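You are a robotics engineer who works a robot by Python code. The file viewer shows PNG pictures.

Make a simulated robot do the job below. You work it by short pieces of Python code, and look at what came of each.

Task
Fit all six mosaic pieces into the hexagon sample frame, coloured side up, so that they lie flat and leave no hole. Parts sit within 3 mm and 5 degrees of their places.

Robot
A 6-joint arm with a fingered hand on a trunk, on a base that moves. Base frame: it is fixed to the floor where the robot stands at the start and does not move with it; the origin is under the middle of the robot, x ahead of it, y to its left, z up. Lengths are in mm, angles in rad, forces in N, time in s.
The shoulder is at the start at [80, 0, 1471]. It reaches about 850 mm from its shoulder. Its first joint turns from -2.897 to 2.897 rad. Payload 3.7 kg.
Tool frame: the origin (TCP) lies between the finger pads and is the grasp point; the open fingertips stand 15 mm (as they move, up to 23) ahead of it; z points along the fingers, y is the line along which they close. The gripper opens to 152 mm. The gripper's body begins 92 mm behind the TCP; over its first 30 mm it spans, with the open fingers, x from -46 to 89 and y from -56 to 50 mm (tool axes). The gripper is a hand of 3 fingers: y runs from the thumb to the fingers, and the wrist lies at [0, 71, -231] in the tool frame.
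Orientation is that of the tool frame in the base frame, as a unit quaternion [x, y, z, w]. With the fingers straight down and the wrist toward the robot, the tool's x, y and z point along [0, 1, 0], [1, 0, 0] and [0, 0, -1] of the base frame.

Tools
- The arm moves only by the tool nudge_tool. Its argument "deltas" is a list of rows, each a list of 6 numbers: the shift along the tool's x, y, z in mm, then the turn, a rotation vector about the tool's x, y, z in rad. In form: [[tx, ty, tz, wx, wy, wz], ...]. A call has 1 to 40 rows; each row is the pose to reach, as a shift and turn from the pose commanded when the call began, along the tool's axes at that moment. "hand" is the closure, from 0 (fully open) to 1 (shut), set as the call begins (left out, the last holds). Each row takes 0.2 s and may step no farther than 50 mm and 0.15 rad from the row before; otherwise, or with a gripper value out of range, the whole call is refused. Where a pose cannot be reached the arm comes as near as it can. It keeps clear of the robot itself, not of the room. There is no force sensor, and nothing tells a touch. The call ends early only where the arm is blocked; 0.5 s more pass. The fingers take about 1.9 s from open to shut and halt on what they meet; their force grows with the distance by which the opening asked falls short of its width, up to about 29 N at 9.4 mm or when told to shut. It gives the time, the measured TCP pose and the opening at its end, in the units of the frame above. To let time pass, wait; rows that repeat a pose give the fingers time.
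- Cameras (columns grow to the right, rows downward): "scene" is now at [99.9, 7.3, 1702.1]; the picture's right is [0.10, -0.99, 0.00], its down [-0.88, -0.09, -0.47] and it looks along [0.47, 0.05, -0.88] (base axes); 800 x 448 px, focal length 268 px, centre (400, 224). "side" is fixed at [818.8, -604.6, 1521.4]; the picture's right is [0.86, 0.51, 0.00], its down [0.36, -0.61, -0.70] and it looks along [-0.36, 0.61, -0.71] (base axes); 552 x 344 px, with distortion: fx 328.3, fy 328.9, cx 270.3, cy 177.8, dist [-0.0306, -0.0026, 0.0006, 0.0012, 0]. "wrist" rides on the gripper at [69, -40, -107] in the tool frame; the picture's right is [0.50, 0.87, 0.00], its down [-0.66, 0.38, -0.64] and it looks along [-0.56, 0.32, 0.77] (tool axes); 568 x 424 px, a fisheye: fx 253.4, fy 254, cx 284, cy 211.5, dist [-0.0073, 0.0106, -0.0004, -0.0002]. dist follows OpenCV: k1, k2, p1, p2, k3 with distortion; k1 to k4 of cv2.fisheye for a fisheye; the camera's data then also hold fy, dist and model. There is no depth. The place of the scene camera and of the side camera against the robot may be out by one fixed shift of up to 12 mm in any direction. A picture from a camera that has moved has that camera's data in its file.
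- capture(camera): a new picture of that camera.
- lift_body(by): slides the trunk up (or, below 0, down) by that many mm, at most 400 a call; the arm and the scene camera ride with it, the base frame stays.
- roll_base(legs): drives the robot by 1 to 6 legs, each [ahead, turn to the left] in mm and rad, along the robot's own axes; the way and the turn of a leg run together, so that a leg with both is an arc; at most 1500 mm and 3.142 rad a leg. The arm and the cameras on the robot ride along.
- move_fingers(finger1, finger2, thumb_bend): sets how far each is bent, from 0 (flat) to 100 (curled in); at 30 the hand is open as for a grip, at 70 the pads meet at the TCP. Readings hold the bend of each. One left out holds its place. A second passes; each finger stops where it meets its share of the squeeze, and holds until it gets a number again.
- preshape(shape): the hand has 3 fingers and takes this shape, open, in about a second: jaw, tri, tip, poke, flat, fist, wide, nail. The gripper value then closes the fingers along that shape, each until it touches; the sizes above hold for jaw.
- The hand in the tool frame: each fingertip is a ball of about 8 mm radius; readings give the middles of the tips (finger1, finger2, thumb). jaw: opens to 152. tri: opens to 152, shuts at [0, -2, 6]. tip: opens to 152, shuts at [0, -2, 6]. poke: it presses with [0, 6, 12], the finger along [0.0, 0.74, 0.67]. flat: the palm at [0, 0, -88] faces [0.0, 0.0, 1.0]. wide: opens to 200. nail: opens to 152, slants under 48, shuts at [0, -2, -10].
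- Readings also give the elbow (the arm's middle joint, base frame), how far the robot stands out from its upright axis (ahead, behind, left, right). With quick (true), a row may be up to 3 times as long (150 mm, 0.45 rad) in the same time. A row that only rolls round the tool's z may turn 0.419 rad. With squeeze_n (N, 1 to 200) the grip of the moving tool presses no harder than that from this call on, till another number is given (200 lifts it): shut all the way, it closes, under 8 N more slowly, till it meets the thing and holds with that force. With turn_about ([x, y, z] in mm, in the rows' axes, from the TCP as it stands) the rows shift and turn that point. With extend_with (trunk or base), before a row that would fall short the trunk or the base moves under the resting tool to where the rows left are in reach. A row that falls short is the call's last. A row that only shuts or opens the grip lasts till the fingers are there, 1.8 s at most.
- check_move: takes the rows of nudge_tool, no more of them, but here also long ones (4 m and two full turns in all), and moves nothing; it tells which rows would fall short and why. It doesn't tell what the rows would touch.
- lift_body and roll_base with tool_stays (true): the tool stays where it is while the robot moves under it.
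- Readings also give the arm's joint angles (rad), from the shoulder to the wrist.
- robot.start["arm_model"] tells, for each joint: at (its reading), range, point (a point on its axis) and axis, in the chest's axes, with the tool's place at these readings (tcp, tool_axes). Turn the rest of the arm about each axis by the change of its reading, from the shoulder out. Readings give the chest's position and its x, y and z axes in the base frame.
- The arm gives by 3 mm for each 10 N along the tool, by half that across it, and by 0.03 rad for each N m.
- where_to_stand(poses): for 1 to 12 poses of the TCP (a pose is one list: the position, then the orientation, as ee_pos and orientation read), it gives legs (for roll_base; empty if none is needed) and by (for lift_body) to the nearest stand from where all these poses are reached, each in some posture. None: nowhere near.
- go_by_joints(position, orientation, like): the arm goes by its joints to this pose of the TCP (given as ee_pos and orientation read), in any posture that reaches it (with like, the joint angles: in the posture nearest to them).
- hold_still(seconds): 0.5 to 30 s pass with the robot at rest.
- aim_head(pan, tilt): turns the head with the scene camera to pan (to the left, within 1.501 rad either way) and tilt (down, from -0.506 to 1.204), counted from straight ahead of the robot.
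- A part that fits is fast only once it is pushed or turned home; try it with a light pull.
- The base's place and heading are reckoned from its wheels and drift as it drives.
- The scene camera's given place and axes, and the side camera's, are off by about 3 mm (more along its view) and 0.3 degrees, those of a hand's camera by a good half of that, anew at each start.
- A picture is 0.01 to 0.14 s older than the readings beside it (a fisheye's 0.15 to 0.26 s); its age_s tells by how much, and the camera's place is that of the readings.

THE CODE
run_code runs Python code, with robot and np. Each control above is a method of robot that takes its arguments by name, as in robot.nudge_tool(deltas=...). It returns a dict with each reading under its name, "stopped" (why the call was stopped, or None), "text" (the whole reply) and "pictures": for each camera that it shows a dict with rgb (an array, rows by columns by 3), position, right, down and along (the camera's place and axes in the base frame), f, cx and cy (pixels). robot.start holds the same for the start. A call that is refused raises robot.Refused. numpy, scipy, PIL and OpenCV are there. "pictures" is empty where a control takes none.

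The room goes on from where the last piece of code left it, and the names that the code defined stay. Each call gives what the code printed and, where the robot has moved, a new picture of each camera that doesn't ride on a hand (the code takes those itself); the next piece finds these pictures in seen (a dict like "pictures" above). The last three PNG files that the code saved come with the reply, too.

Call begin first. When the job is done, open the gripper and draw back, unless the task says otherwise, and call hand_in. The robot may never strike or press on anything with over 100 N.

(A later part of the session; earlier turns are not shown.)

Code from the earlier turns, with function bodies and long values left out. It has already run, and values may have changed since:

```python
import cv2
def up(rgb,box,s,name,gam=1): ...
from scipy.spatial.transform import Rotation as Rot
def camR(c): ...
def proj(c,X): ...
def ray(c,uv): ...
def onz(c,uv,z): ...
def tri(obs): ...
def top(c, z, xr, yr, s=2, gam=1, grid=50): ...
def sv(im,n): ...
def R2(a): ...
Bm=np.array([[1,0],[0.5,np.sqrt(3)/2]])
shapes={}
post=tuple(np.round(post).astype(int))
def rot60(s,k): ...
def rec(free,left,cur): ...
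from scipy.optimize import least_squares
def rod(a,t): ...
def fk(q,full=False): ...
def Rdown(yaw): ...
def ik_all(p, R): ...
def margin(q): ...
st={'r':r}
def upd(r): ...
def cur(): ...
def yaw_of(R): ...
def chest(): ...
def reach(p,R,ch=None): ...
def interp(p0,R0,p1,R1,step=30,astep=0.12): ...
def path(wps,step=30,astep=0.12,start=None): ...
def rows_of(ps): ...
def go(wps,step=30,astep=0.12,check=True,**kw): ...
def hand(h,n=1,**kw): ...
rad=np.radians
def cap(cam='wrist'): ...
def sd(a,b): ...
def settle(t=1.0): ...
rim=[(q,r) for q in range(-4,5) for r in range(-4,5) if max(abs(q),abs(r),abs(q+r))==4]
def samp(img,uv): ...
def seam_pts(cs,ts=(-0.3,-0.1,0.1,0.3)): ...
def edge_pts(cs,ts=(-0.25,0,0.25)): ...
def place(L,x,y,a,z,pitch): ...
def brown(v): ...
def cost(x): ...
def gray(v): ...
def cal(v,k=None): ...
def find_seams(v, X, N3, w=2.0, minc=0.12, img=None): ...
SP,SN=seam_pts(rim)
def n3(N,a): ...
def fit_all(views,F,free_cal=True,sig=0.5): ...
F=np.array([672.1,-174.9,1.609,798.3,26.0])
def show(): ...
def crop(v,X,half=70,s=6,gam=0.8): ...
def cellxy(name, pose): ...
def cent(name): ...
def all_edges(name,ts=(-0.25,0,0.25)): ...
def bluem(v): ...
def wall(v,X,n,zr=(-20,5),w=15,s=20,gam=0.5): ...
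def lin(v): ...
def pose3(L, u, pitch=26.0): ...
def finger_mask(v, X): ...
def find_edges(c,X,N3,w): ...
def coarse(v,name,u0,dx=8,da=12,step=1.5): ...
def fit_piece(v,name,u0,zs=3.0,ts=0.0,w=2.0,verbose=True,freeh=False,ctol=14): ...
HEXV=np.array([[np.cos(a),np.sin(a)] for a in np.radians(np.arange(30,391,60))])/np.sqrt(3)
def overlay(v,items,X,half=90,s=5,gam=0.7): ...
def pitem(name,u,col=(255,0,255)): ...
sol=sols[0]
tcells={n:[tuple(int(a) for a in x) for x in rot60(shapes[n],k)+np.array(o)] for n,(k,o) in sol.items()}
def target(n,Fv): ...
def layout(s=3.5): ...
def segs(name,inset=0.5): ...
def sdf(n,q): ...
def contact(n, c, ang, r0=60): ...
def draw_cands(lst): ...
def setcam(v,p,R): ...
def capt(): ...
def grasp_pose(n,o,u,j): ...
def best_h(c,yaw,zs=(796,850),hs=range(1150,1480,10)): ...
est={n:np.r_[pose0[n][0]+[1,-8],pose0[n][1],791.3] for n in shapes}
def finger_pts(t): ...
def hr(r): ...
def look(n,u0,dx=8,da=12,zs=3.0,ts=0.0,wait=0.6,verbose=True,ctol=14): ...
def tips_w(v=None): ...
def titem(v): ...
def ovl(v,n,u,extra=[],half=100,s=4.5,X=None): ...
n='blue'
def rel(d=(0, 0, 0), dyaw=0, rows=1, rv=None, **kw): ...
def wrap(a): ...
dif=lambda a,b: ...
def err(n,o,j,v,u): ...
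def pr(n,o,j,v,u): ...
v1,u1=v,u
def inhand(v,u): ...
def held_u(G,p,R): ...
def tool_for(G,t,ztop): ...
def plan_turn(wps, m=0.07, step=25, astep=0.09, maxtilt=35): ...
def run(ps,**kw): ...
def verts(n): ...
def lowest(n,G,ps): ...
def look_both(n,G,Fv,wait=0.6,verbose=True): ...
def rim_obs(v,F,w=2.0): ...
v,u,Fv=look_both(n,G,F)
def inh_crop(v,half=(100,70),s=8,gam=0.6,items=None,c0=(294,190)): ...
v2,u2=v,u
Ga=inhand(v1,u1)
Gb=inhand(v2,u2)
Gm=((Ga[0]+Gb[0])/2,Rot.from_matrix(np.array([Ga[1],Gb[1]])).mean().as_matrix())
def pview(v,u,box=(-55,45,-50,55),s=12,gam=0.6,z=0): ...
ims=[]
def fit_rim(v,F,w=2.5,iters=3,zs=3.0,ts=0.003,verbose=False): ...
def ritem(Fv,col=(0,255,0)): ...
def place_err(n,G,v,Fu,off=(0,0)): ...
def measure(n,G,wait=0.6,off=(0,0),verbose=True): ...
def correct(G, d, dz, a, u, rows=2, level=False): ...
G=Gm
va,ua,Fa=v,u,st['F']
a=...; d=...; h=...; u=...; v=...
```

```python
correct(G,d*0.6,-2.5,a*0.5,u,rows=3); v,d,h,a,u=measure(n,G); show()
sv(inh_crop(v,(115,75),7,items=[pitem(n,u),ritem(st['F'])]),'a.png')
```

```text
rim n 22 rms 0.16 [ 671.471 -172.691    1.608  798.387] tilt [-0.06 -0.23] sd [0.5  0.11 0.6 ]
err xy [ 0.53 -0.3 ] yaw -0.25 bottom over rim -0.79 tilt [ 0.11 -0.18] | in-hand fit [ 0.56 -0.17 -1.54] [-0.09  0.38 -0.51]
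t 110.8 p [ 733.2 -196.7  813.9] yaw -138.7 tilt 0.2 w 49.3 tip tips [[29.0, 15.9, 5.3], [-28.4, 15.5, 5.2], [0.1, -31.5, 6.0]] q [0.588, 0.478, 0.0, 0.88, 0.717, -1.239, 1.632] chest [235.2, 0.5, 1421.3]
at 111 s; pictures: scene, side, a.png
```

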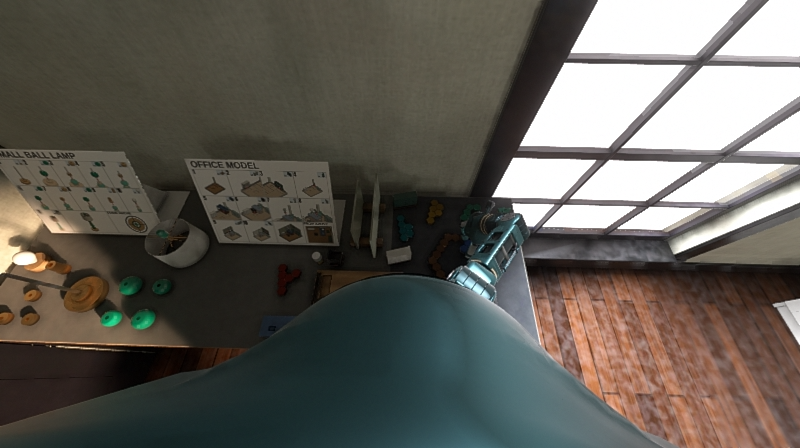

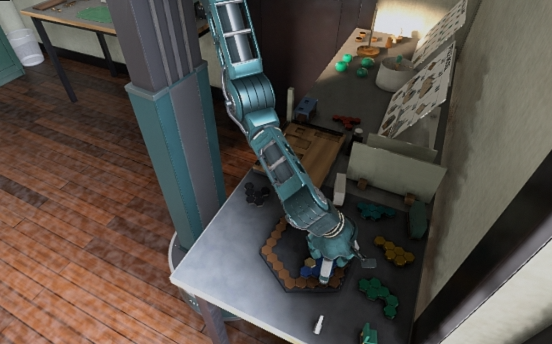

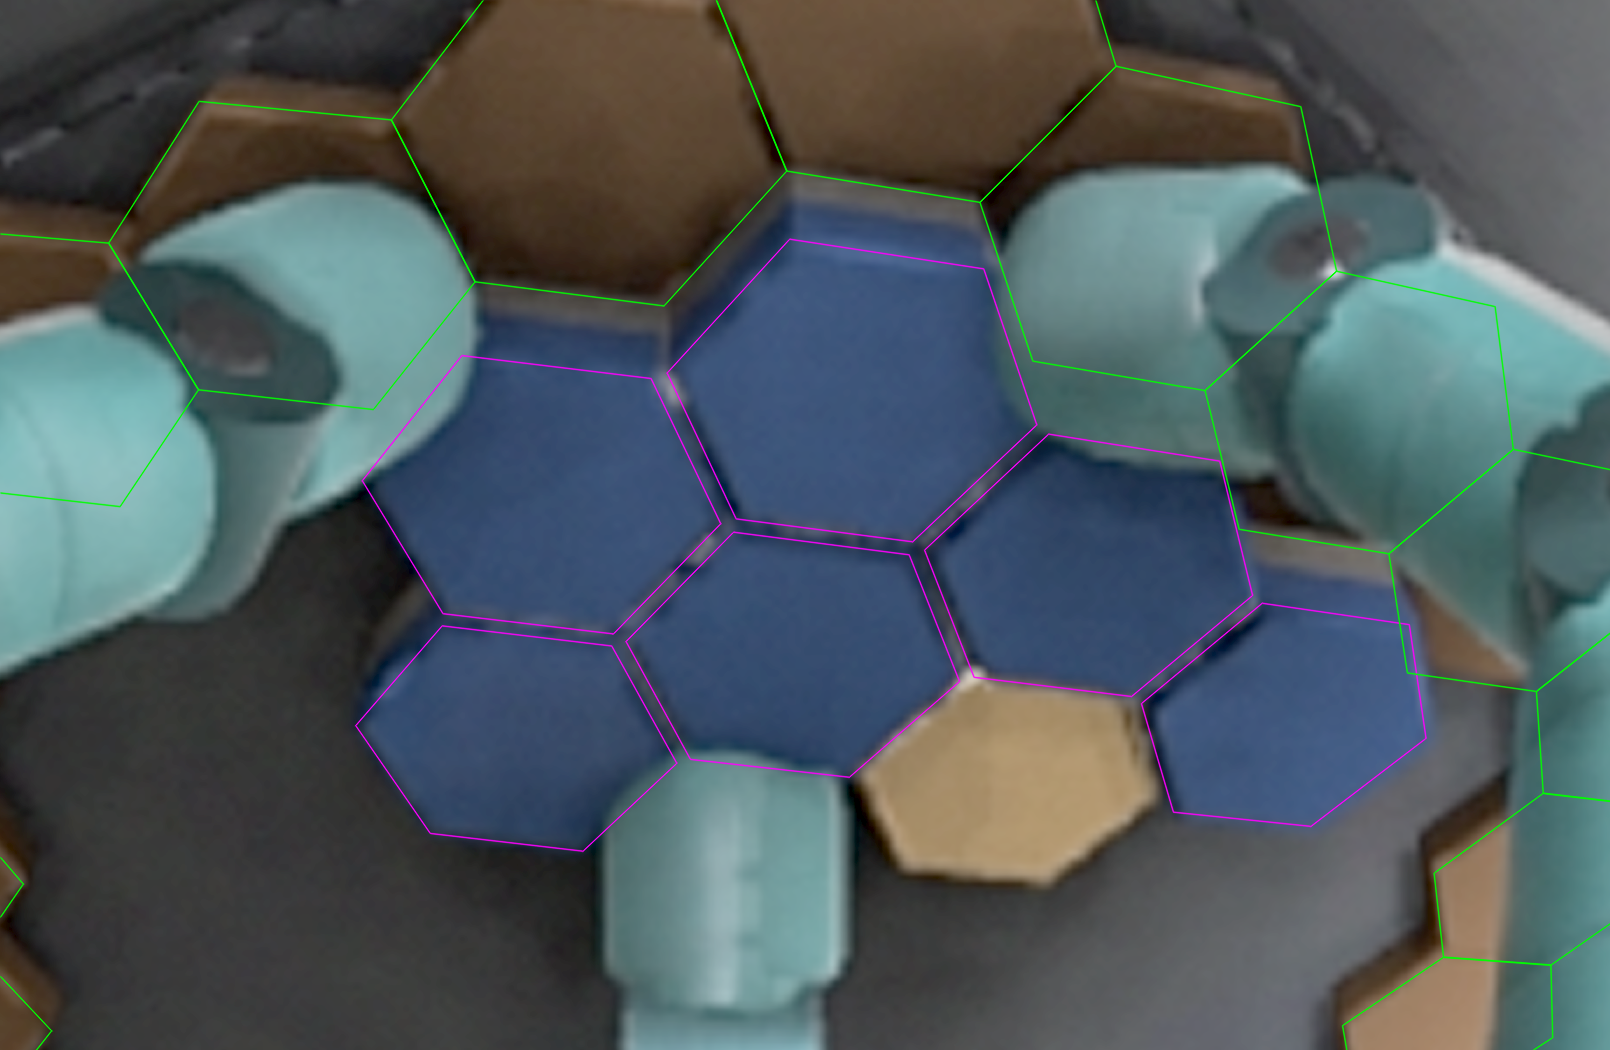

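```python
rel([0,0,3],rows=2); v,d,h,a,u=measure(n,G); show()
hand(hr(39),3); settle(0.6); va=capt(); show()
rel([0,0,35],rows=4); hand(0.2); settle(0.6); v=capt(); Fu=fit_rim(v,st['F'],verbose=True)
def tgt_u(n,Fu,dz=6.5):
    T=pose3((np.array(tcells[n])@Bm).mean(0)[None],Fu)[0]; return np.array([T[0],T[1],Fu[2]+sol[n][0]*np.pi/3,T[2]+dz,0,0])
def check(n,v,Fu,dz=6.5,ctol=14,zs=2.0):
    t=tgt_u(n,Fu,dz); u=fit_piece(v,n,t,zs=zs,ts=0.03,verbose=False,ctol=ctol)
    print(n,'off',(u[:2]-t[:2]).round(2),'yaw %.2f'%np.degrees(u[2]-t[2]),'top over rim %.2f'%(u[3]-t[3]+dz),'tilt',np.degrees(u[4:6]).round(1),'n',len(v['fit_'+n][1])); return u
u=check(n,v,Fu)
sv(ovl(v,n,u,[ritem(Fu)],half=130,s=5),'a.png'); sv(inh_crop(va,(115,75),6),'b.png')
```

```text
rim n 20 rms 0.17 [ 671.162 -172.739    1.61   796.572] tilt [-0.1  -0.06] sd [0.6  0.12 0.78]
err xy [-0.92 -0.36] yaw -0.01 bottom over rim 1.29 tilt [0.03 0.  ] | in-hand fit [ 0.75 -0.18 -1.73] [-0.37  0.08 -0.5 ]
t 112.3 p [ 733.5 -196.4  814.2] yaw -138.9 tilt 0.1 w 49.0 tip tips [[28.5, 16.5, 6.2], [-28.4, 15.5, 5.2], [0.1, -31.5, 6.0]] q [0.586, 0.475, 0.0, 0.89, 0.712, -1.243, 1.642] chest [236.6, 0.2, 1420.5]
t 114.5 p [ 733.7 -196.   815.5] yaw -138.7 tilt 0.3 w 62.6 tip tips [[35.0, 20.3, 6.2], [-34.1, 20.1, 6.3], [0.4, -39.2, 5.7]] q [0.586, 0.475, 0.0, 0.894, 0.712, -1.244, 1.639] chest [237.0, 0.4, 1420.6]
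rim n 68 rms 0.22 [ 671.54  -172.693    1.609  797.928] tilt [ 0.09 -0.22] sd [0.18 0.08 0.21]
blue off [-0.27  0.18] yaw -0.15 top over rim 6.36 tilt [-0.2  0.1] n 108
at 118 s; pictures: scene, side, a.png, b.png
```

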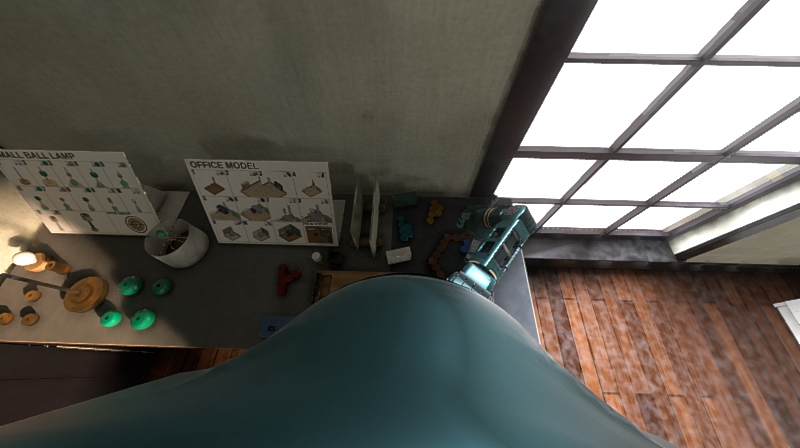

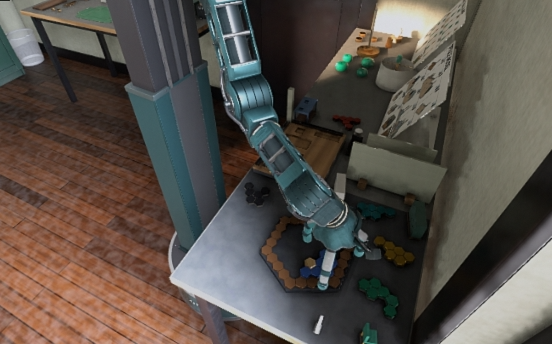

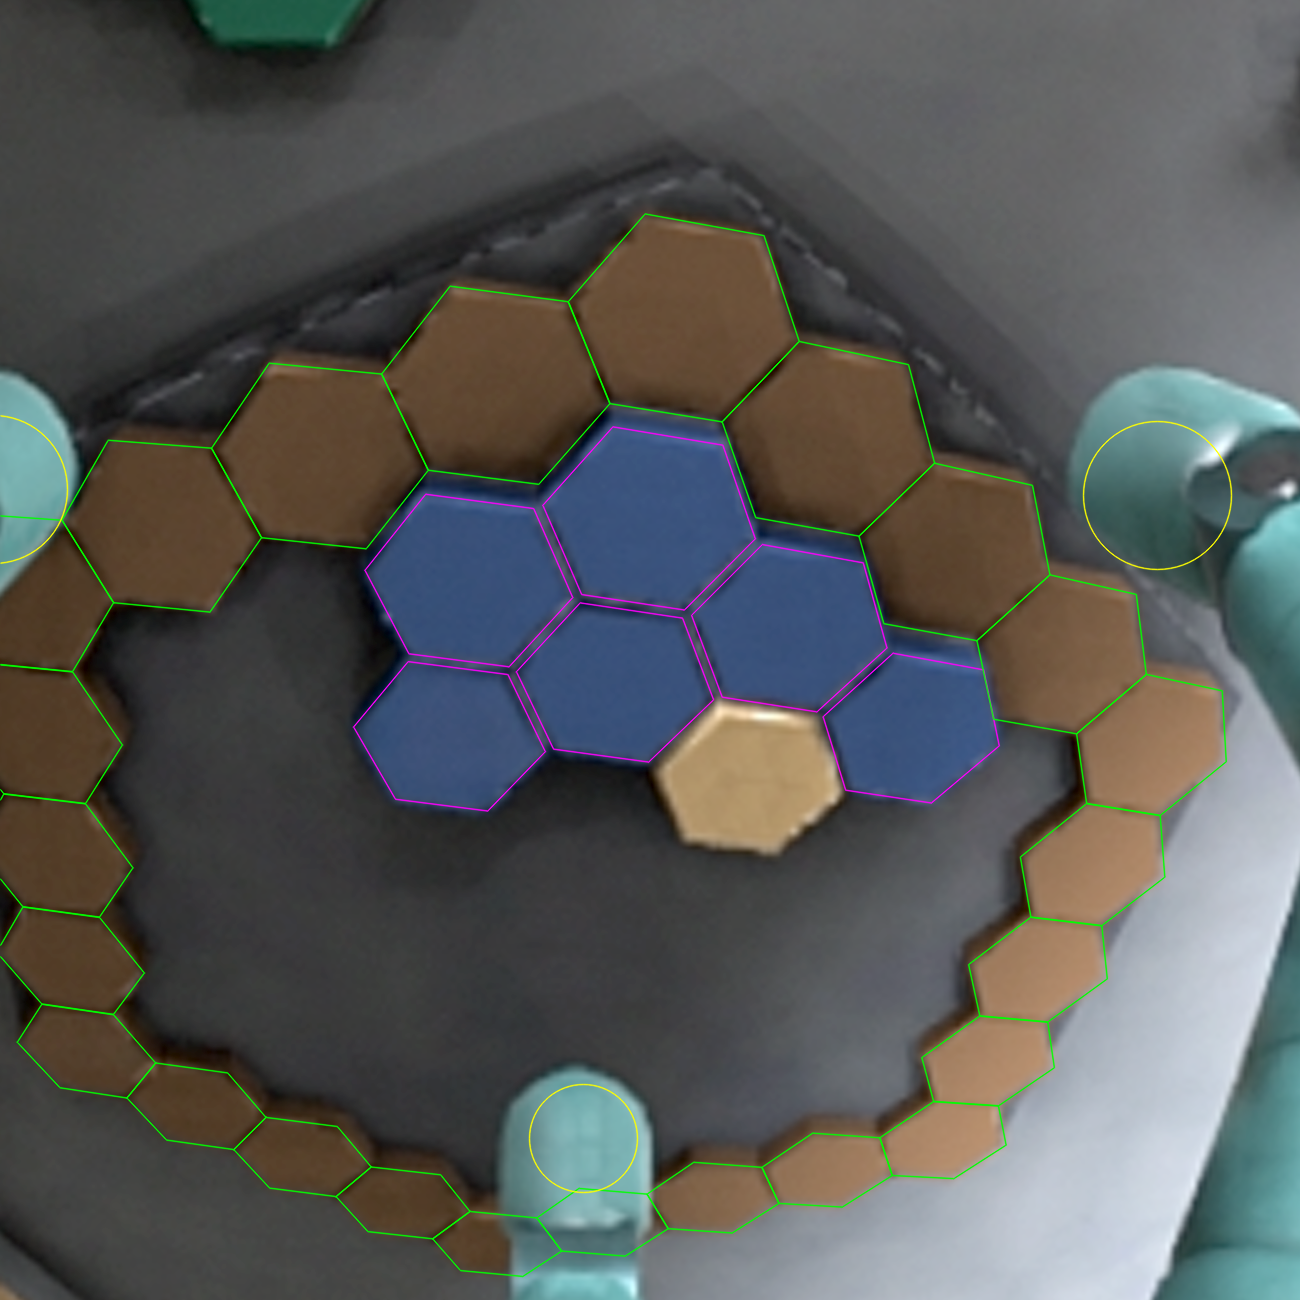

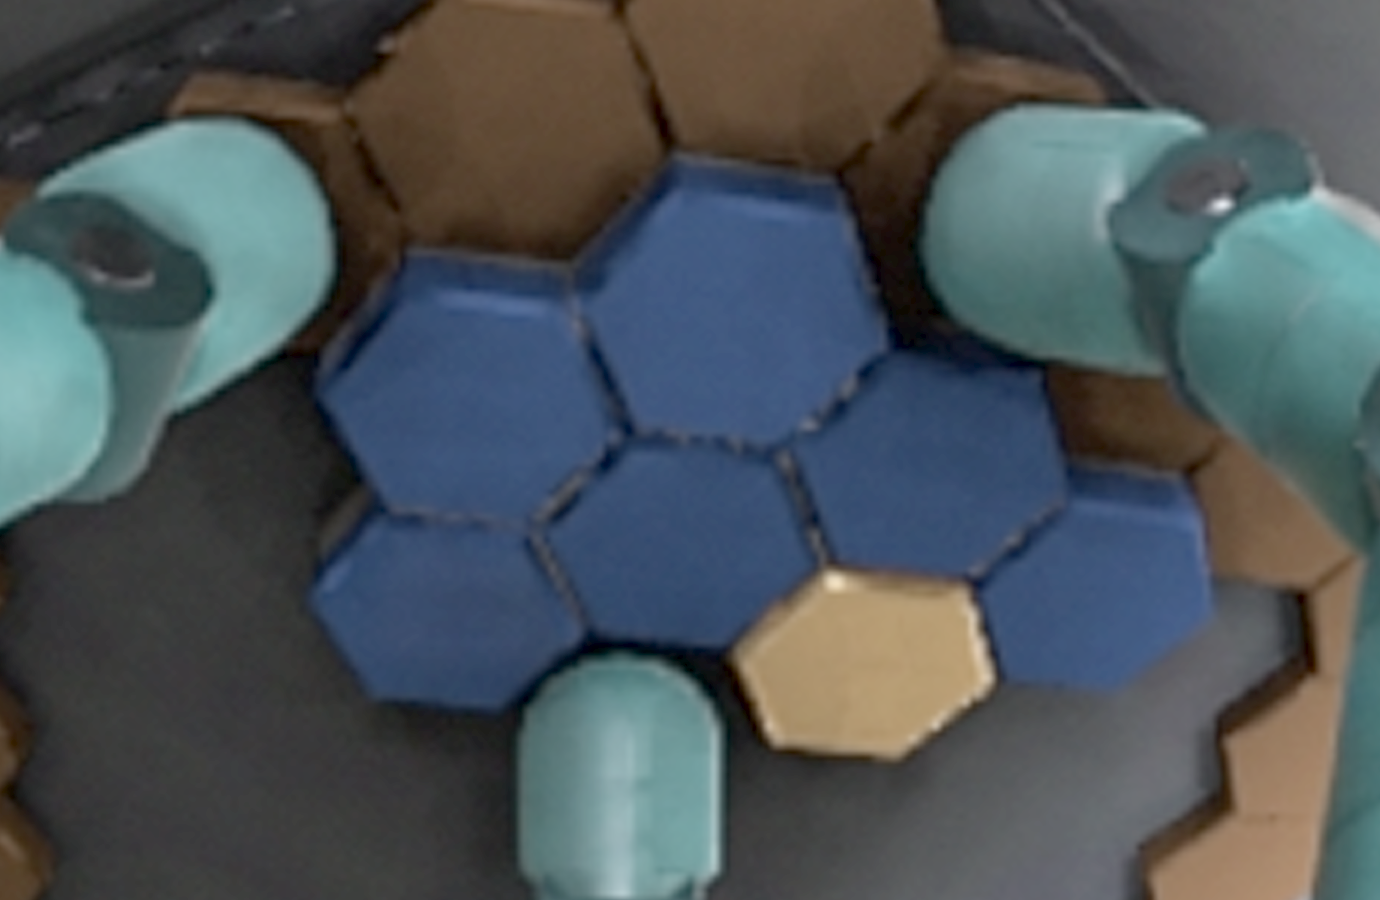

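```python
rel([0,0,45],rows=2,hand=0.0)
upd(robot.lift_body(by=-20)); rel([0,0,20]); show()
sv_=[]
for p,y in [((790,-170,895),-160),((790,-60,900),-150),((760,-10,905),-150)]:
    print(reach(p,Rdown(rad(y)))[0])
    go([(p,Rdown(rad(y)))]); settle(); show(); sv_.append(capt())
sv(np.hstack([(255*(x['rgb']/255.)**0.7).astype(np.uint8) for x in sv_]),'a.png')
sv(np.hstack([top(x,791.3,(620,940),(-120,170),3,0.6,20) for x in sv_[1:]]),'b.png')
```

```text
t 120.3 p [ 733.8 -196.3  894.9] yaw -138.7 tilt 0.0 w 151.8 tip tips [[73.1, 41.3, 5.9], [-73.1, 41.9, 5.8], [-0.2, -84.8, 5.9]] q [0.588, 0.426, 0.0, 1.346, 0.67, -1.559, 1.899] chest [237.4, -0.6, 1404.1]
0.6942871230273582
t 122.7 p [ 789.3 -169.1  893.4] yaw -160.3 tilt 0.1 w 151.8 tip tips [[73.1, 41.3, 5.9], [-73.1, 41.9, 5.8], [-0.2, -84.8, 5.9]] q [0.443, 0.469, 0.0, 1.271, 0.501, -1.248, 2.313] chest [237.5, -0.5, 1404.1]
0.616876371274957
t 124.9 p [789.  -61.2 900.8] yaw -150.0 tilt 0.1 w 151.8 tip tips [[73.1, 41.3, 5.9], [-73.1, 41.9, 5.8], [-0.2, -84.8, 5.9]] q [0.227, 0.382, 0.0, 1.438, 0.471, -1.3, 2.388] chest [236.9, -0.9, 1405.1]
0.48393870444676956
t 126.8 p [762.  -10.8 905.5] yaw -150.0 tilt 0.1 w 151.8 tip tips [[73.1, 41.3, 5.9], [-73.1, 41.9, 5.8], [-0.2, -84.8, 5.9]] q [0.117, 0.274, 0.0, 1.625, 0.405, -1.326, 2.52] chest [236.4, -0.4, 1403.7]
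at 127 s; pictures: scene, side, a.png, b.png
```

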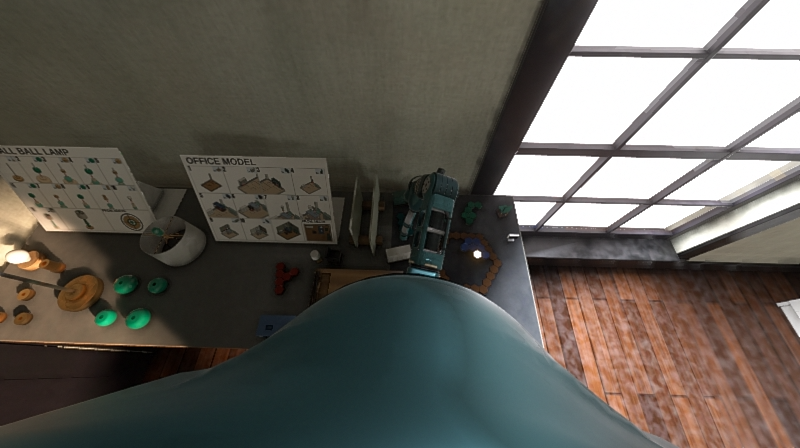

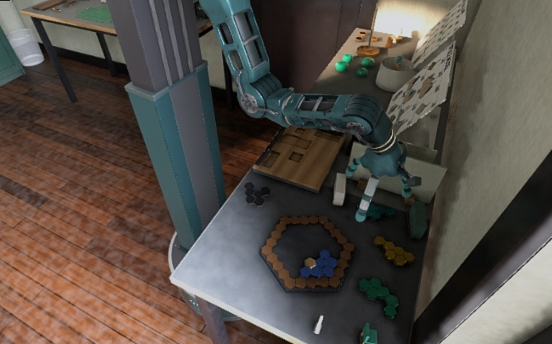

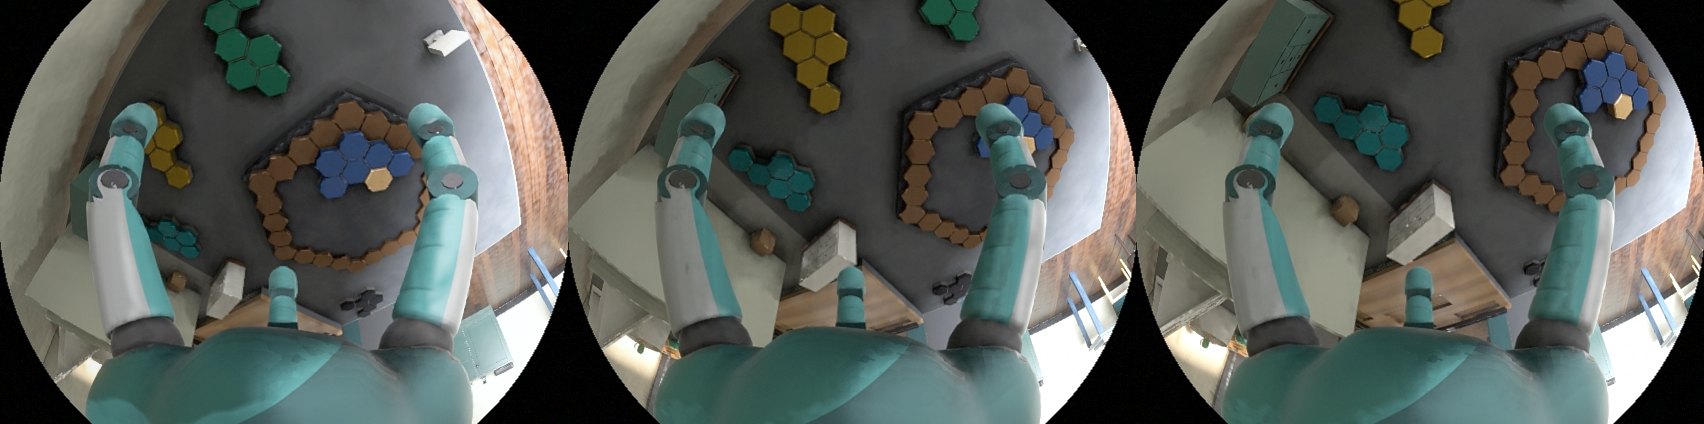

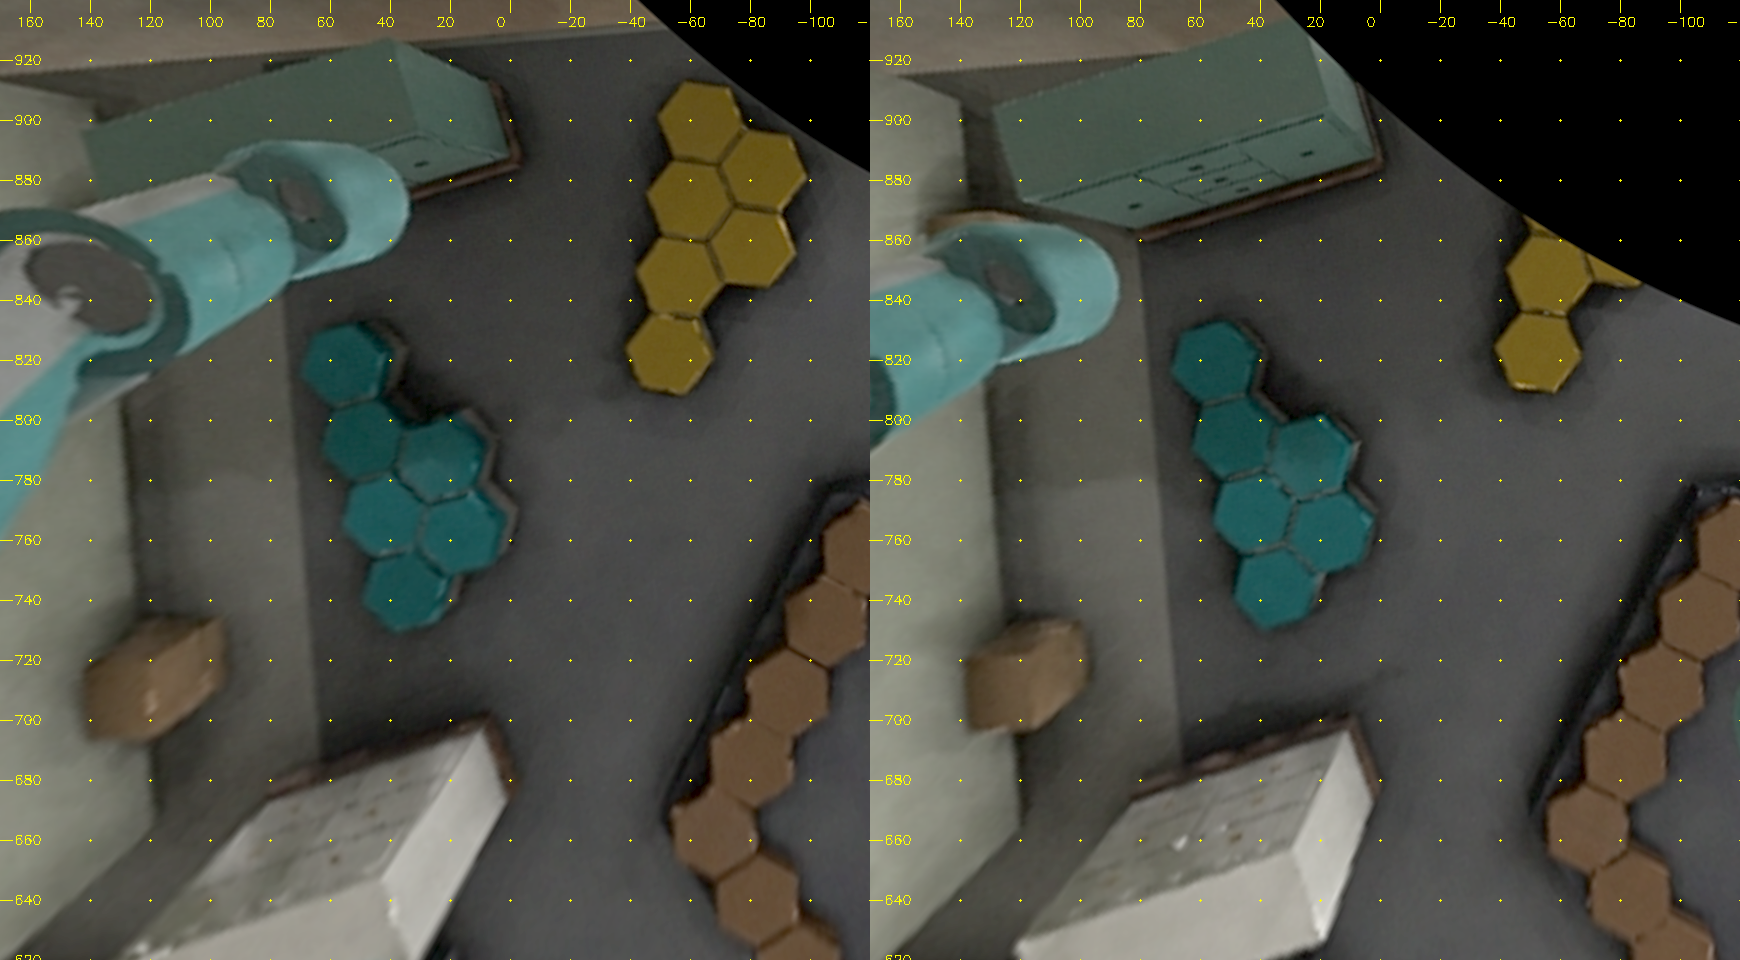

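```python
u=coarse(sv_[2],'teal',[778,36,rad(14.8),791.3]); ut=fit_piece(sv_[2],'teal',u); est['teal']=ut[:4]
u=coarse(sv_[1],'yellow',[862,-67,rad(-7.9),791.3]); uy=fit_piece(sv_[1],'yellow',u); est['yellow']=uy[:4]
u=coarse(sv_[0],'green',[864,-196,rad(-25.8),791.3]); ug=fit_piece(sv_[0],'green',u); est['green']=ug[:4]
sv(np.hstack([ovl(sv_[2],'teal',ut,half=70,s=4),ovl(sv_[1],'yellow',uy,half=70,s=4),ovl(sv_[0],'green',ug,half=70,s=4)]),'a.png')
def boxd(q,c,ang,hx,hy,z1):
    d=(q[:2]-c)@R2(ang); e=np.maximum(np.r_[np.abs(d)-[hx,hy],q[2]-z1],0); return np.linalg.norm(e)
OBS={'white':(np.array([675.5,41]),rad(17.5),12,38,845),'sideboard':(np.array([886,43]),rad(16),13,42,845),'panel':(np.array([780,133]),rad(4),130,5,940),'block1':(np.array([718,160]),rad(4),15,64,815),'block2':(np.array([852,170]),rad(4),15,64,815),
 'wall':(np.array([1025,0]),rad(4),100,900,3000),'office':(np.array([495,160]),rad(4),112,150,812),'pillar':(np.array([385,275]),0,15,15,955),'lamp':(np.array([622,303]),0,18,18,850),'chair':(np.array([625,250]),0,28,28,865),'desk':(np.array([412,362]),0,25,55,840),'poster':(np.array([720,470]),rad(4),62,235,1100),'chair2':(np.array([868,-322]),0,28,28,845),'small':(np.array([770,-335]),0,18,22,835)}
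def hand_pts(p,R,r):
    out=[]
    for a in (30,150,270): out+=[(p+R@q,k) for q,k in finger_pts([r*np.cos(rad(a)),r*np.sin(rad(a)),6])]
    out+=[(p+R@np.array([0,0,z]),52) for z in (-130,-150)]+[(p+R@np.array(q),k) for q,k in [((80,-46,-118),30),((0,40,-195),50),((0,71,-231),55)]]
    return out
def clear(p,R,r,top=3):
    hp=hand_pts(np.array(p,float),R,r); ds={k:round(float(min(boxd(q,*b)-k_ for q,k_ in hp)),1) for k,b in OBS.items()}
    return sorted(ds.items(),key=lambda x:x[1])[:top]
n='teal'; j=0
for ad in (70,74,77):
    c0=np.array([[-8.67,-7.5]]); rr=np.array([contact(n,c0,rad(ad+120*k))[0] for k in range(3)]); o=(c0[0],ad,rr)
    c,y=grasp_pose(n,o,est[n],j); c2,y2=grasp_pose(n,o,target(n,F),j)
    print(ad,rr.round(1),c.round(1),np.degrees(y).round(),clear([c[0],c[1],798],Rdown(y),40),best_h(c,y,(796,870)),best_h(c2,y2,(810,850)))
```

```text
teal n 107 med 0.17 xy [779.17  38.14] a 15.66 z 788.95 tilt [0. 0.] h [0.39 1.49]
yellow n 108 med 0.15 xy [864.08 -66.07] a -7.86 z 790.62 tilt [-0. -0.] h [0.28 1.26]
green n 91 med 0.14 xy [ 864.85 -194.05] a -24.89 z 789.92 tilt [-0.  0.] h [0.63 1.46]
70 [34.1 34.1 34. ] [772.9  28.6] -94.0 [('white', 7.3), ('panel', 25.5), ('block1', 29.5)] (1310, 1430, np.float64(0.42)) (1410, 1420, np.float64(0.15))
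74 [34.5 34.6 34.5] [772.9  28.6] -90.0 [('white', 10.4), ('panel', 25.0), ('block1', 25.8)] (1320, 1420, np.float64(0.39)) (1410, 1430, np.float64(0.21))
77 [35.  35.1 35. ] [772.9  28.6] -87.0 [('white', 13.0), ('block1', 23.2), ('panel', 24.5)] (1330, 1420, np.float64(0.33)) (1400, 1430, np.float64(0.23))
at 127 s; pictures: a.png
```

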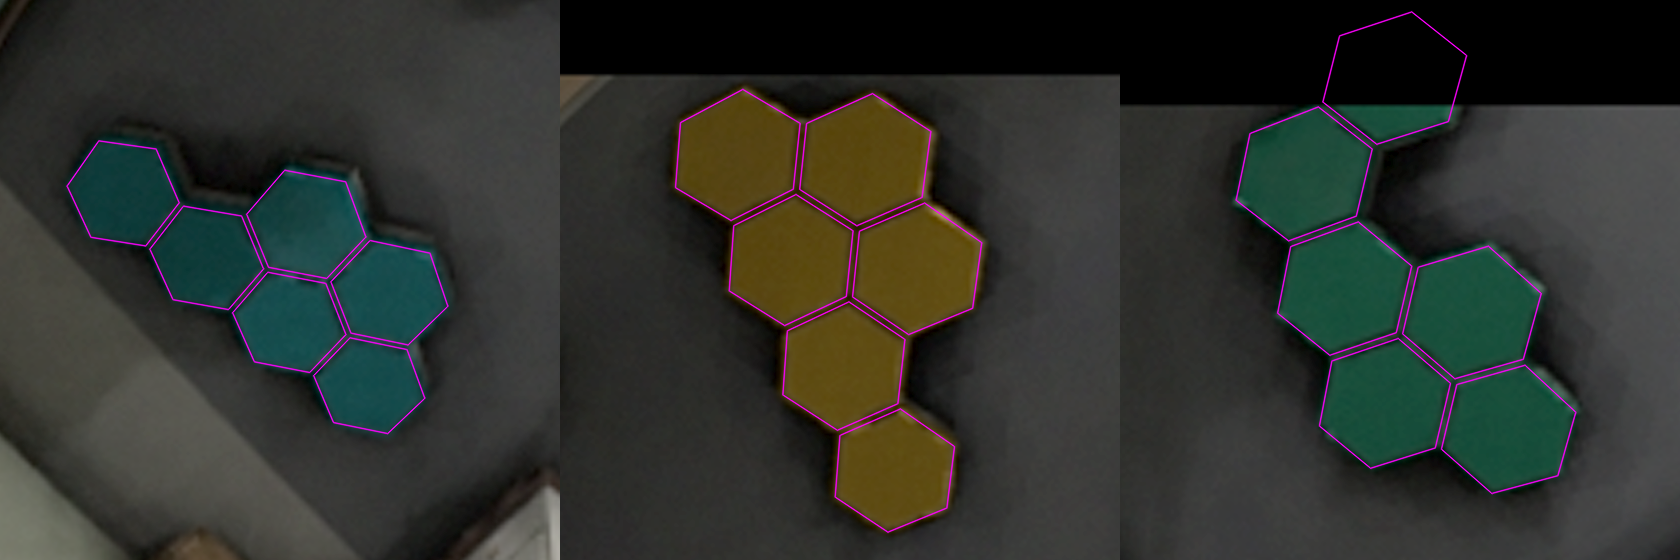

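```python
c0=np.array([-8.67,-7.5]); o=(c0,74,np.full(3,34.5)); c,y=grasp_pose(n,o,est[n],j)
hand(hr(40))
def set_h(h):
    p,R=cur(); dz=h-chest()[0][2]
    upd(robot.lift_body(by=float(dz),tool_stays=True))
set_h(1412); show()
p,R=cur()
ps=plan_turn([(p,yaw_of(R)),([c[0],c[1],880],rad(-120)),([c[0],c[1],865],y),([c[0],c[1],840],y)],step=12)
print(min([clear(*x,40,1)[0] for x in ps],key=lambda a:a[1]))
run(ps)
v,u=look(n,est[n],dx=5,da=6); pr(n,o,j,v,u); show()
sv(ovl(v,n,u,half=160,s=4,gam=0.6) if False else ovl(v,n,u,half=160,s=4),'a.png')
```

```text
t 129.8 p [762.2 -10.9 904.7] yaw -150.0 tilt 0.0 w 63.1 tip tips [[34.1, 20.0, 6.6], [-33.6, 19.4, 6.0], [0.2, -40.2, 5.9]] q [0.117, 0.272, 0.0, 1.607, 0.407, -1.309, 2.513] chest [238.0, -1.3, 1407.8]
rows 15 tilt max 0.0 ends 0.0 0.0 margin 0.37 max dq 0.09 min elbow 0.97
('white', 17.4)
teal n 108 med 0.29 xy [777.47  37.53] a 15.12 z 790.61 tilt [ 0. -0.] h [0.61 1.23]
h 49.59 dxy [-0.29 -0.72] dyaw -0.45 ztop 790.6 tilt [ 0. -0.] tips z [6.6 6.  5.9] r [39.5 38.8 40.2]
t 133.9 p [771.3  30.  840.3] yaw -90.5 tilt 0.2 w 63.1 tip tips [[34.1, 20.0, 6.6], [-33.6, 19.4, 6.0], [0.2, -40.2, 5.9]] q [0.091, 0.513, 0.0, 0.974, 0.696, -1.562, 1.454] chest [238.1, -1.3, 1407.6]
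at 134 s; pictures: scene, side, a.png
```

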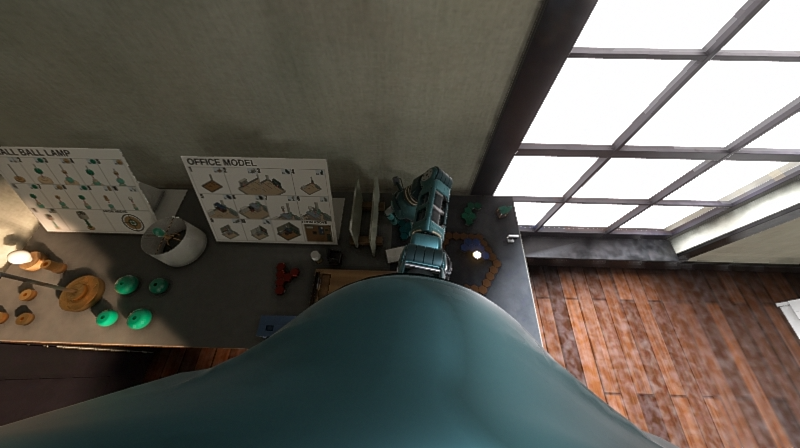

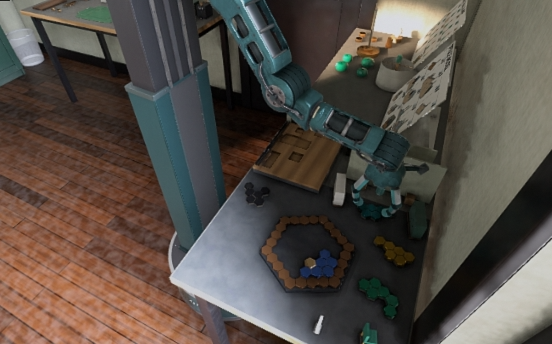

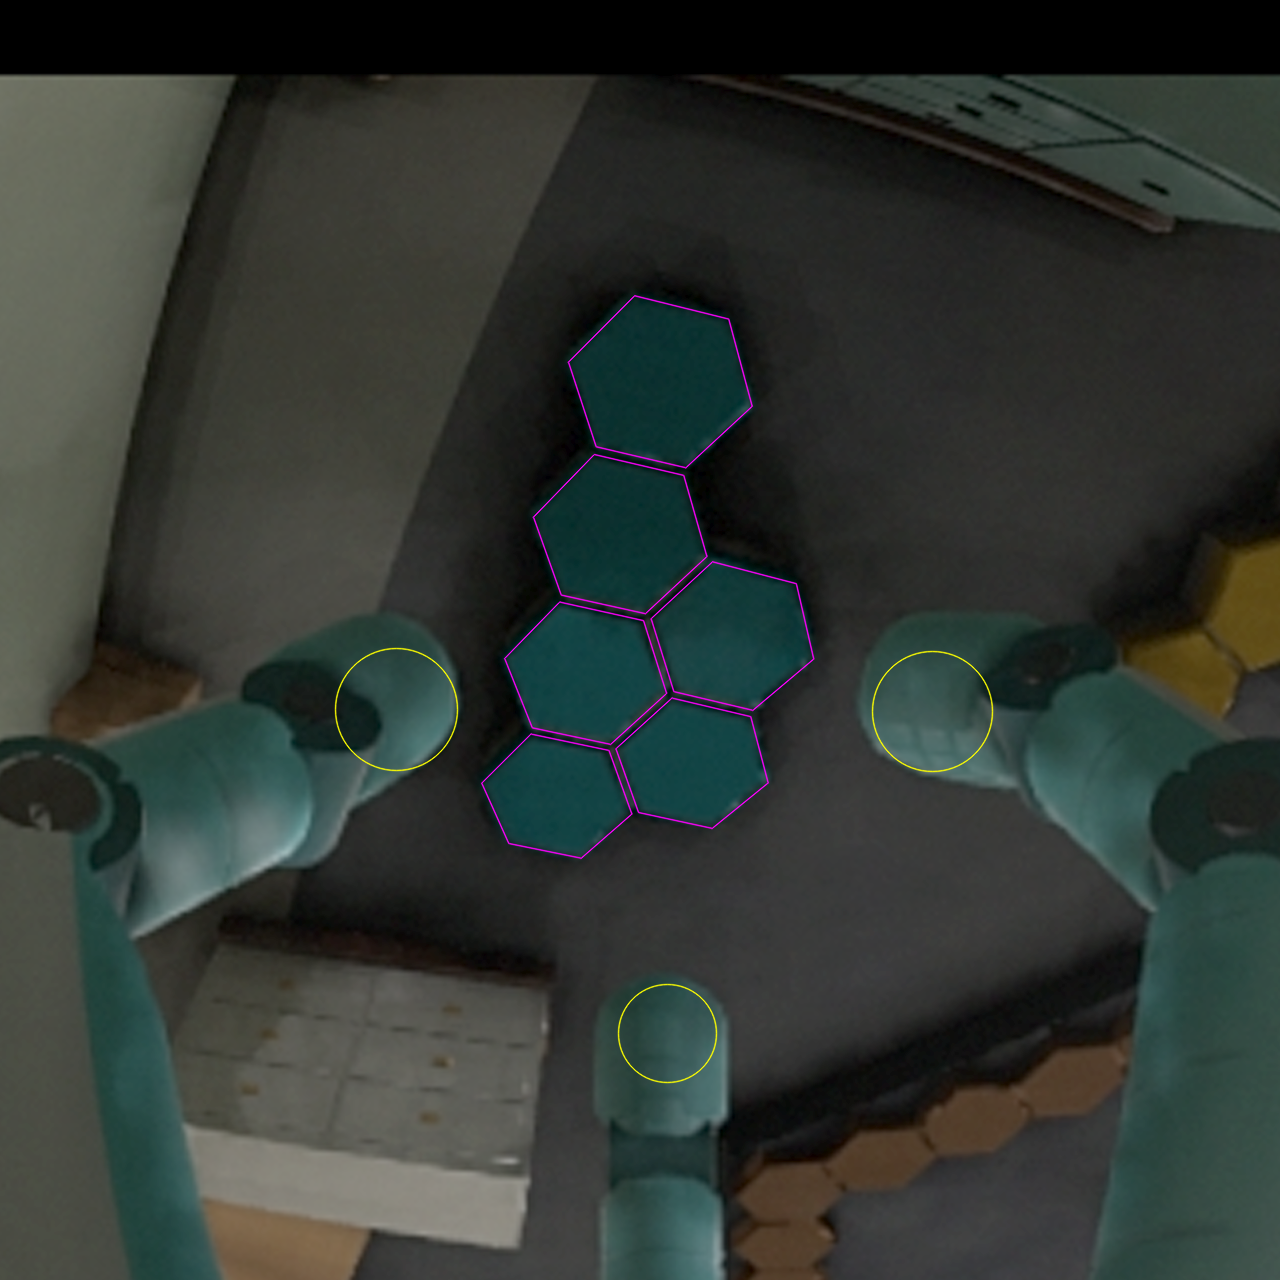

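```python
def descend(n,o,j,v,u,hg=7.0,ctol=14):
    d,h,a=err(n,o,j,v,u); rel(np.r_[d,20-h],a,rows=4)
    v,u=look(n,u,dx=3,da=3,verbose=False,ctol=ctol); pr(n,o,j,v,u)
    d,h,a=err(n,o,j,v,u); rel(np.r_[d,hg+0.5-h],a,rows=4)
    v,u=look(n,u,dx=0,verbose=False,ctol=ctol); pr(n,o,j,v,u)
    for k in range(2):
        d,h,a=err(n,o,j,v,u)
        if abs(h-hg)>0.6 or np.linalg.norm(d)>1.2:
            rel(np.r_[d*0.7,hg-h],a*0.7); v,u=look(n,u,dx=0,verbose=False,ctol=ctol); pr(n,o,j,v,u)
    return v,u
def grip(n,o,j,u,ctol=14):
    hand(1.0,3,squeeze_n=8)
    v1,u1=look(n,u,dx=3,da=6,ts=0.01,zs=1,verbose=False,ctol=ctol); pr(n,o,j,v1,u1)
    G1=inhand(v1,u1); rel([0,0,16],rows=4); settle(0.6); v=capt()
    u=fit_piece(v,n,held_u(G1,*v['tool']),zs=1,ts=0.02,ctol=ctol); pr(n,o,j,v,u)
    sv(np.vstack([inh_crop(v1,(115,75),6,items=[pitem(n,u1)],c0=(284,175)),inh_crop(v,(115,75),6,items=[pitem(n,u)],c0=(284,175))]),'a.png')
    return v1,u1,v,u
v,u=descend(n,o,j,v,u)
v1,u1,v,u=grip(n,o,j,u); show()
```

```text
h 20.55 dxy [-0.28  0.1 ] dyaw -0.13 ztop 790.7 tilt [ 0. -0.] tips z [6.6 6.  5.9] r [39.5 38.8 40.2]
h 7.07 dxy [-0.38 -0.85] dyaw 0.04 ztop 790.8 tilt [ 0. -0.] tips z [6.6 6.  5.9] r [39.5 38.8 40.2]
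h 2.84 dxy [1.62 0.61] dyaw 1.48 ztop 794.8 tilt [ 1.1 -1.7] tips z [6.7 5.5 6.2] r [33.3 31.5 31.7]
teal n 98 med 0.27 xy [778.25  38.74] a 16.67 z 811.17 tilt [ 0.76 -1.52] h [1.21 1.05]
h 2.99 dxy [1.58 0.66] dyaw 1.55 ztop 811.2 tilt [ 0.8 -1.5] tips z [6.7 5.5 6.2] r [33.3 31.5 31.7]
t 141.2 p [770.2  29.2 814.3] yaw -90.9 tilt 0.2 w 49.2 tip tips [[28.7, 16.8, 6.7], [-27.2, 15.8, 5.5], [-0.2, -31.7, 6.2]] q [0.091, 0.546, 0.0, 0.808, 0.703, -1.456, 1.374] chest [238.2, -1.3, 1407.6]
at 141 s; pictures: scene, side, a.png
```

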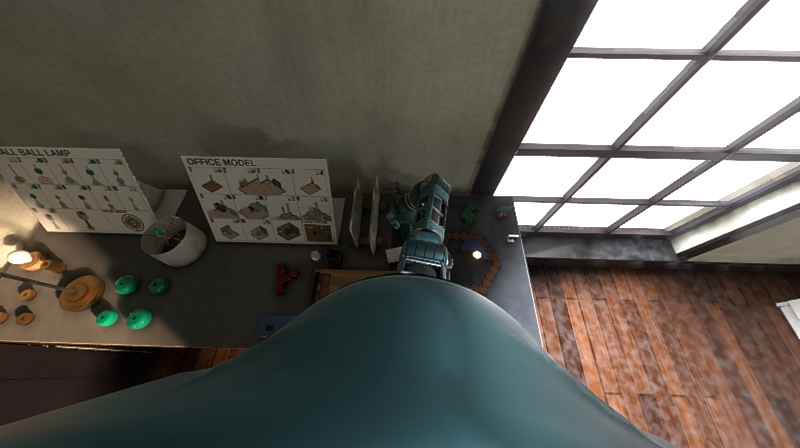

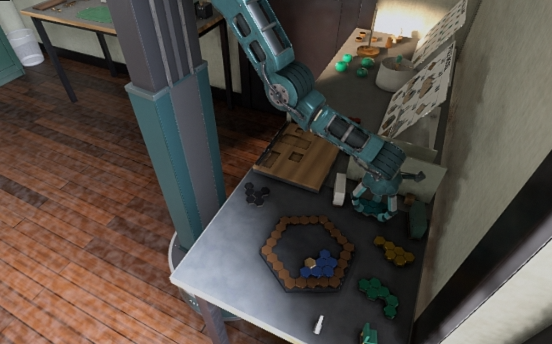

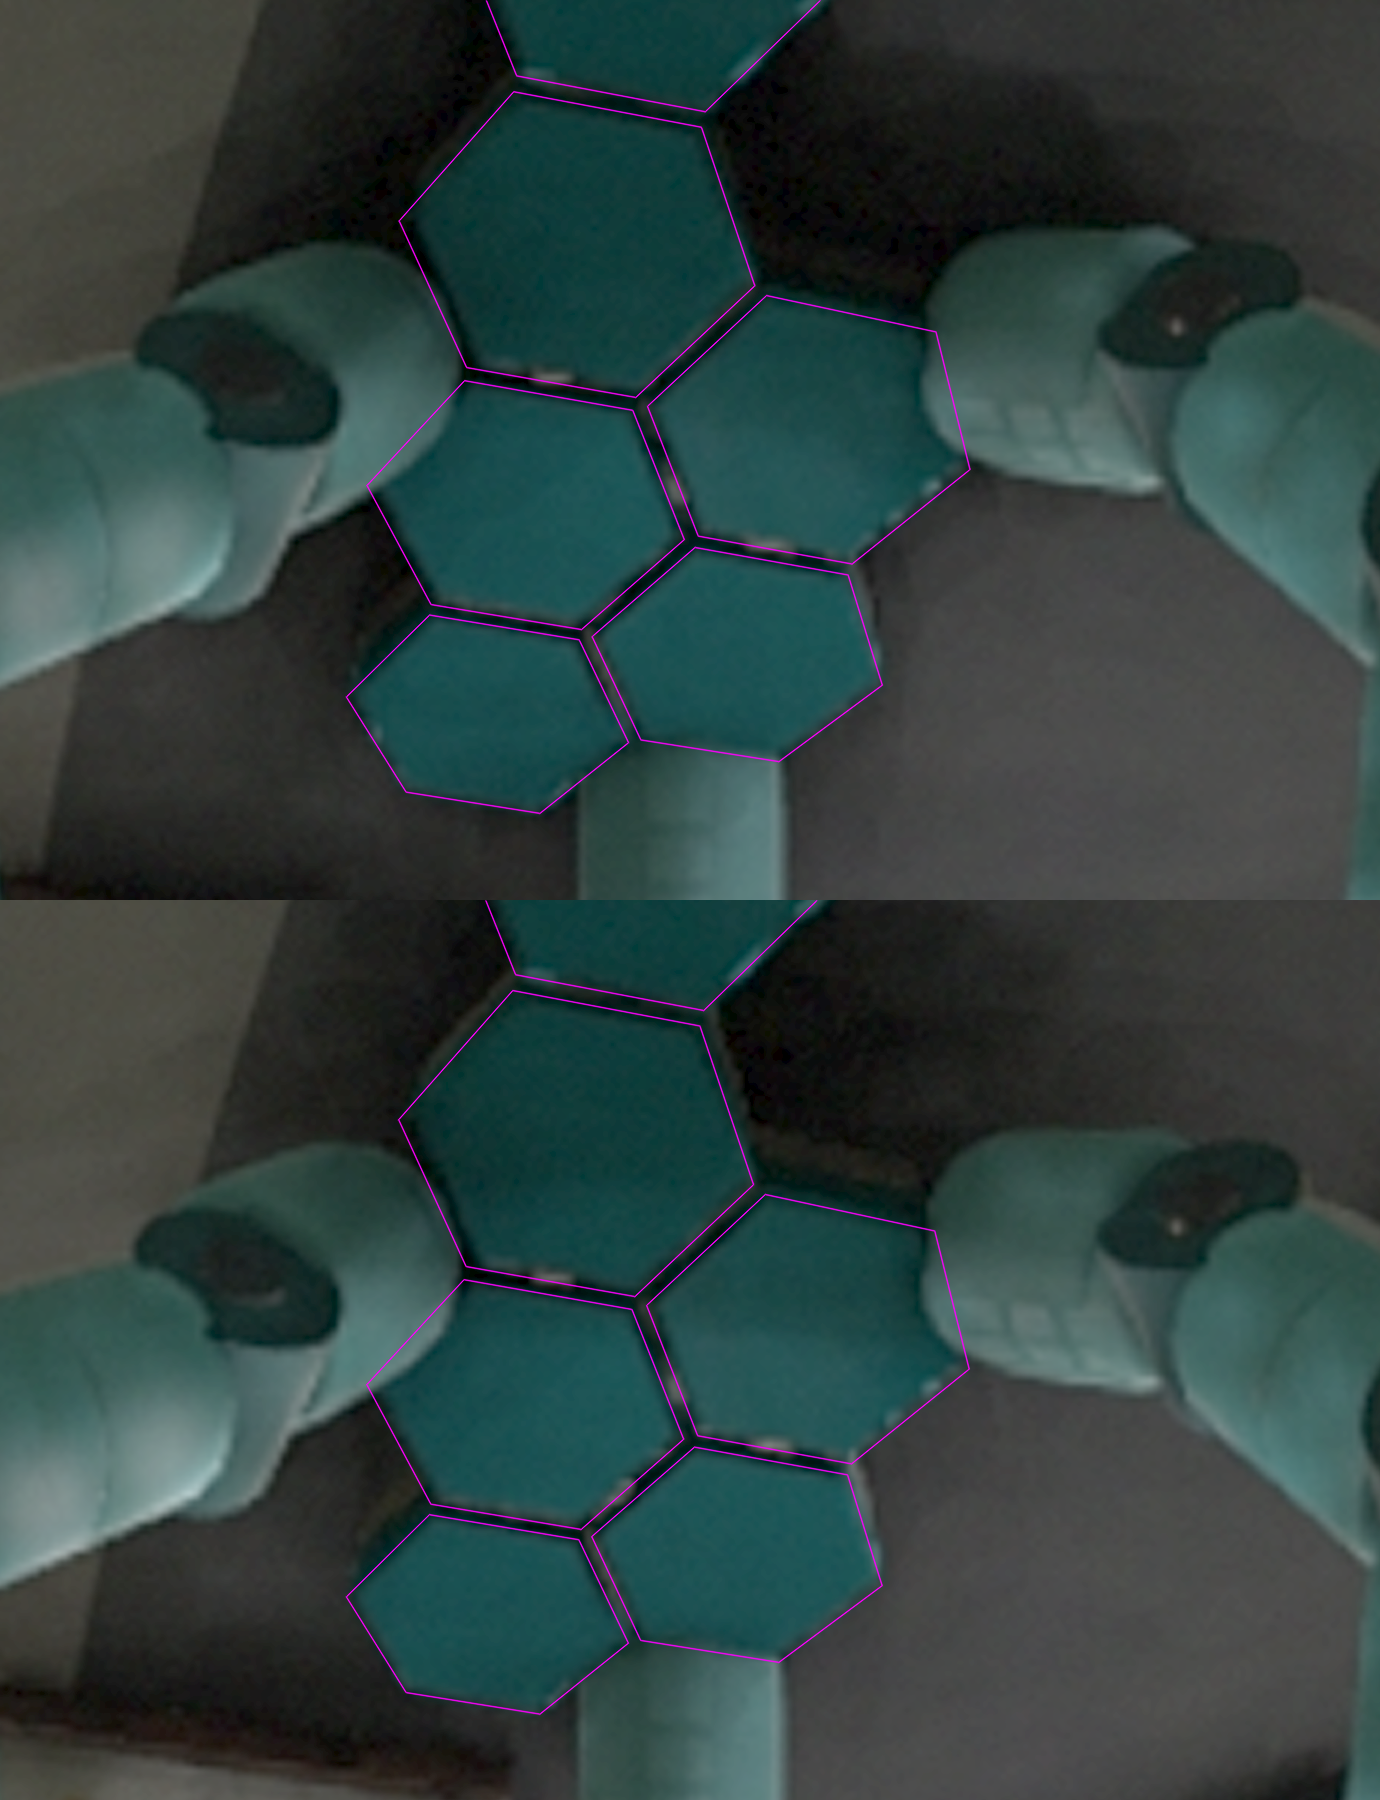

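```python
rel([0,-20,0],rows=2); rel([0,0,-17],rows=4); settle(0.5); show()
hand(hr(39),3)
u0=np.r_[u[0],u[1]-20,u[2],790.8]
rel([0,0,3]); v,u=look(n,u0,dx=4,da=4); pr(n,o,j,v,u)
va,ua=v,u
sv(inh_crop(v,(115,85),6,items=[pitem(n,u)],c0=(284,165)),'a.png')
```

```text
t 144.0 p [771.5   7.5 797.4] yaw -90.9 tilt 0.1 w 49.2 tip tips [[28.7, 16.8, 6.7], [-27.2, 15.8, 5.5], [-0.2, -31.7, 6.2]] q [0.134, 0.599, 0.0, 0.641, 0.707, -1.395, 1.265] chest [238.2, -1.3, 1407.6]
teal n 107 med 0.25 xy [777.71  17.54] a 16.11 z 791.77 tilt [0. 0.] h [0.93 1.08]
h 8.65 dxy [ 0.6  -0.05] dyaw 1.02 ztop 791.8 tilt [0. 0.] tips z [5.8 6.3 5.8] r [39.2 39.  39. ]
at 147 s; pictures: scene, side, a.png
```

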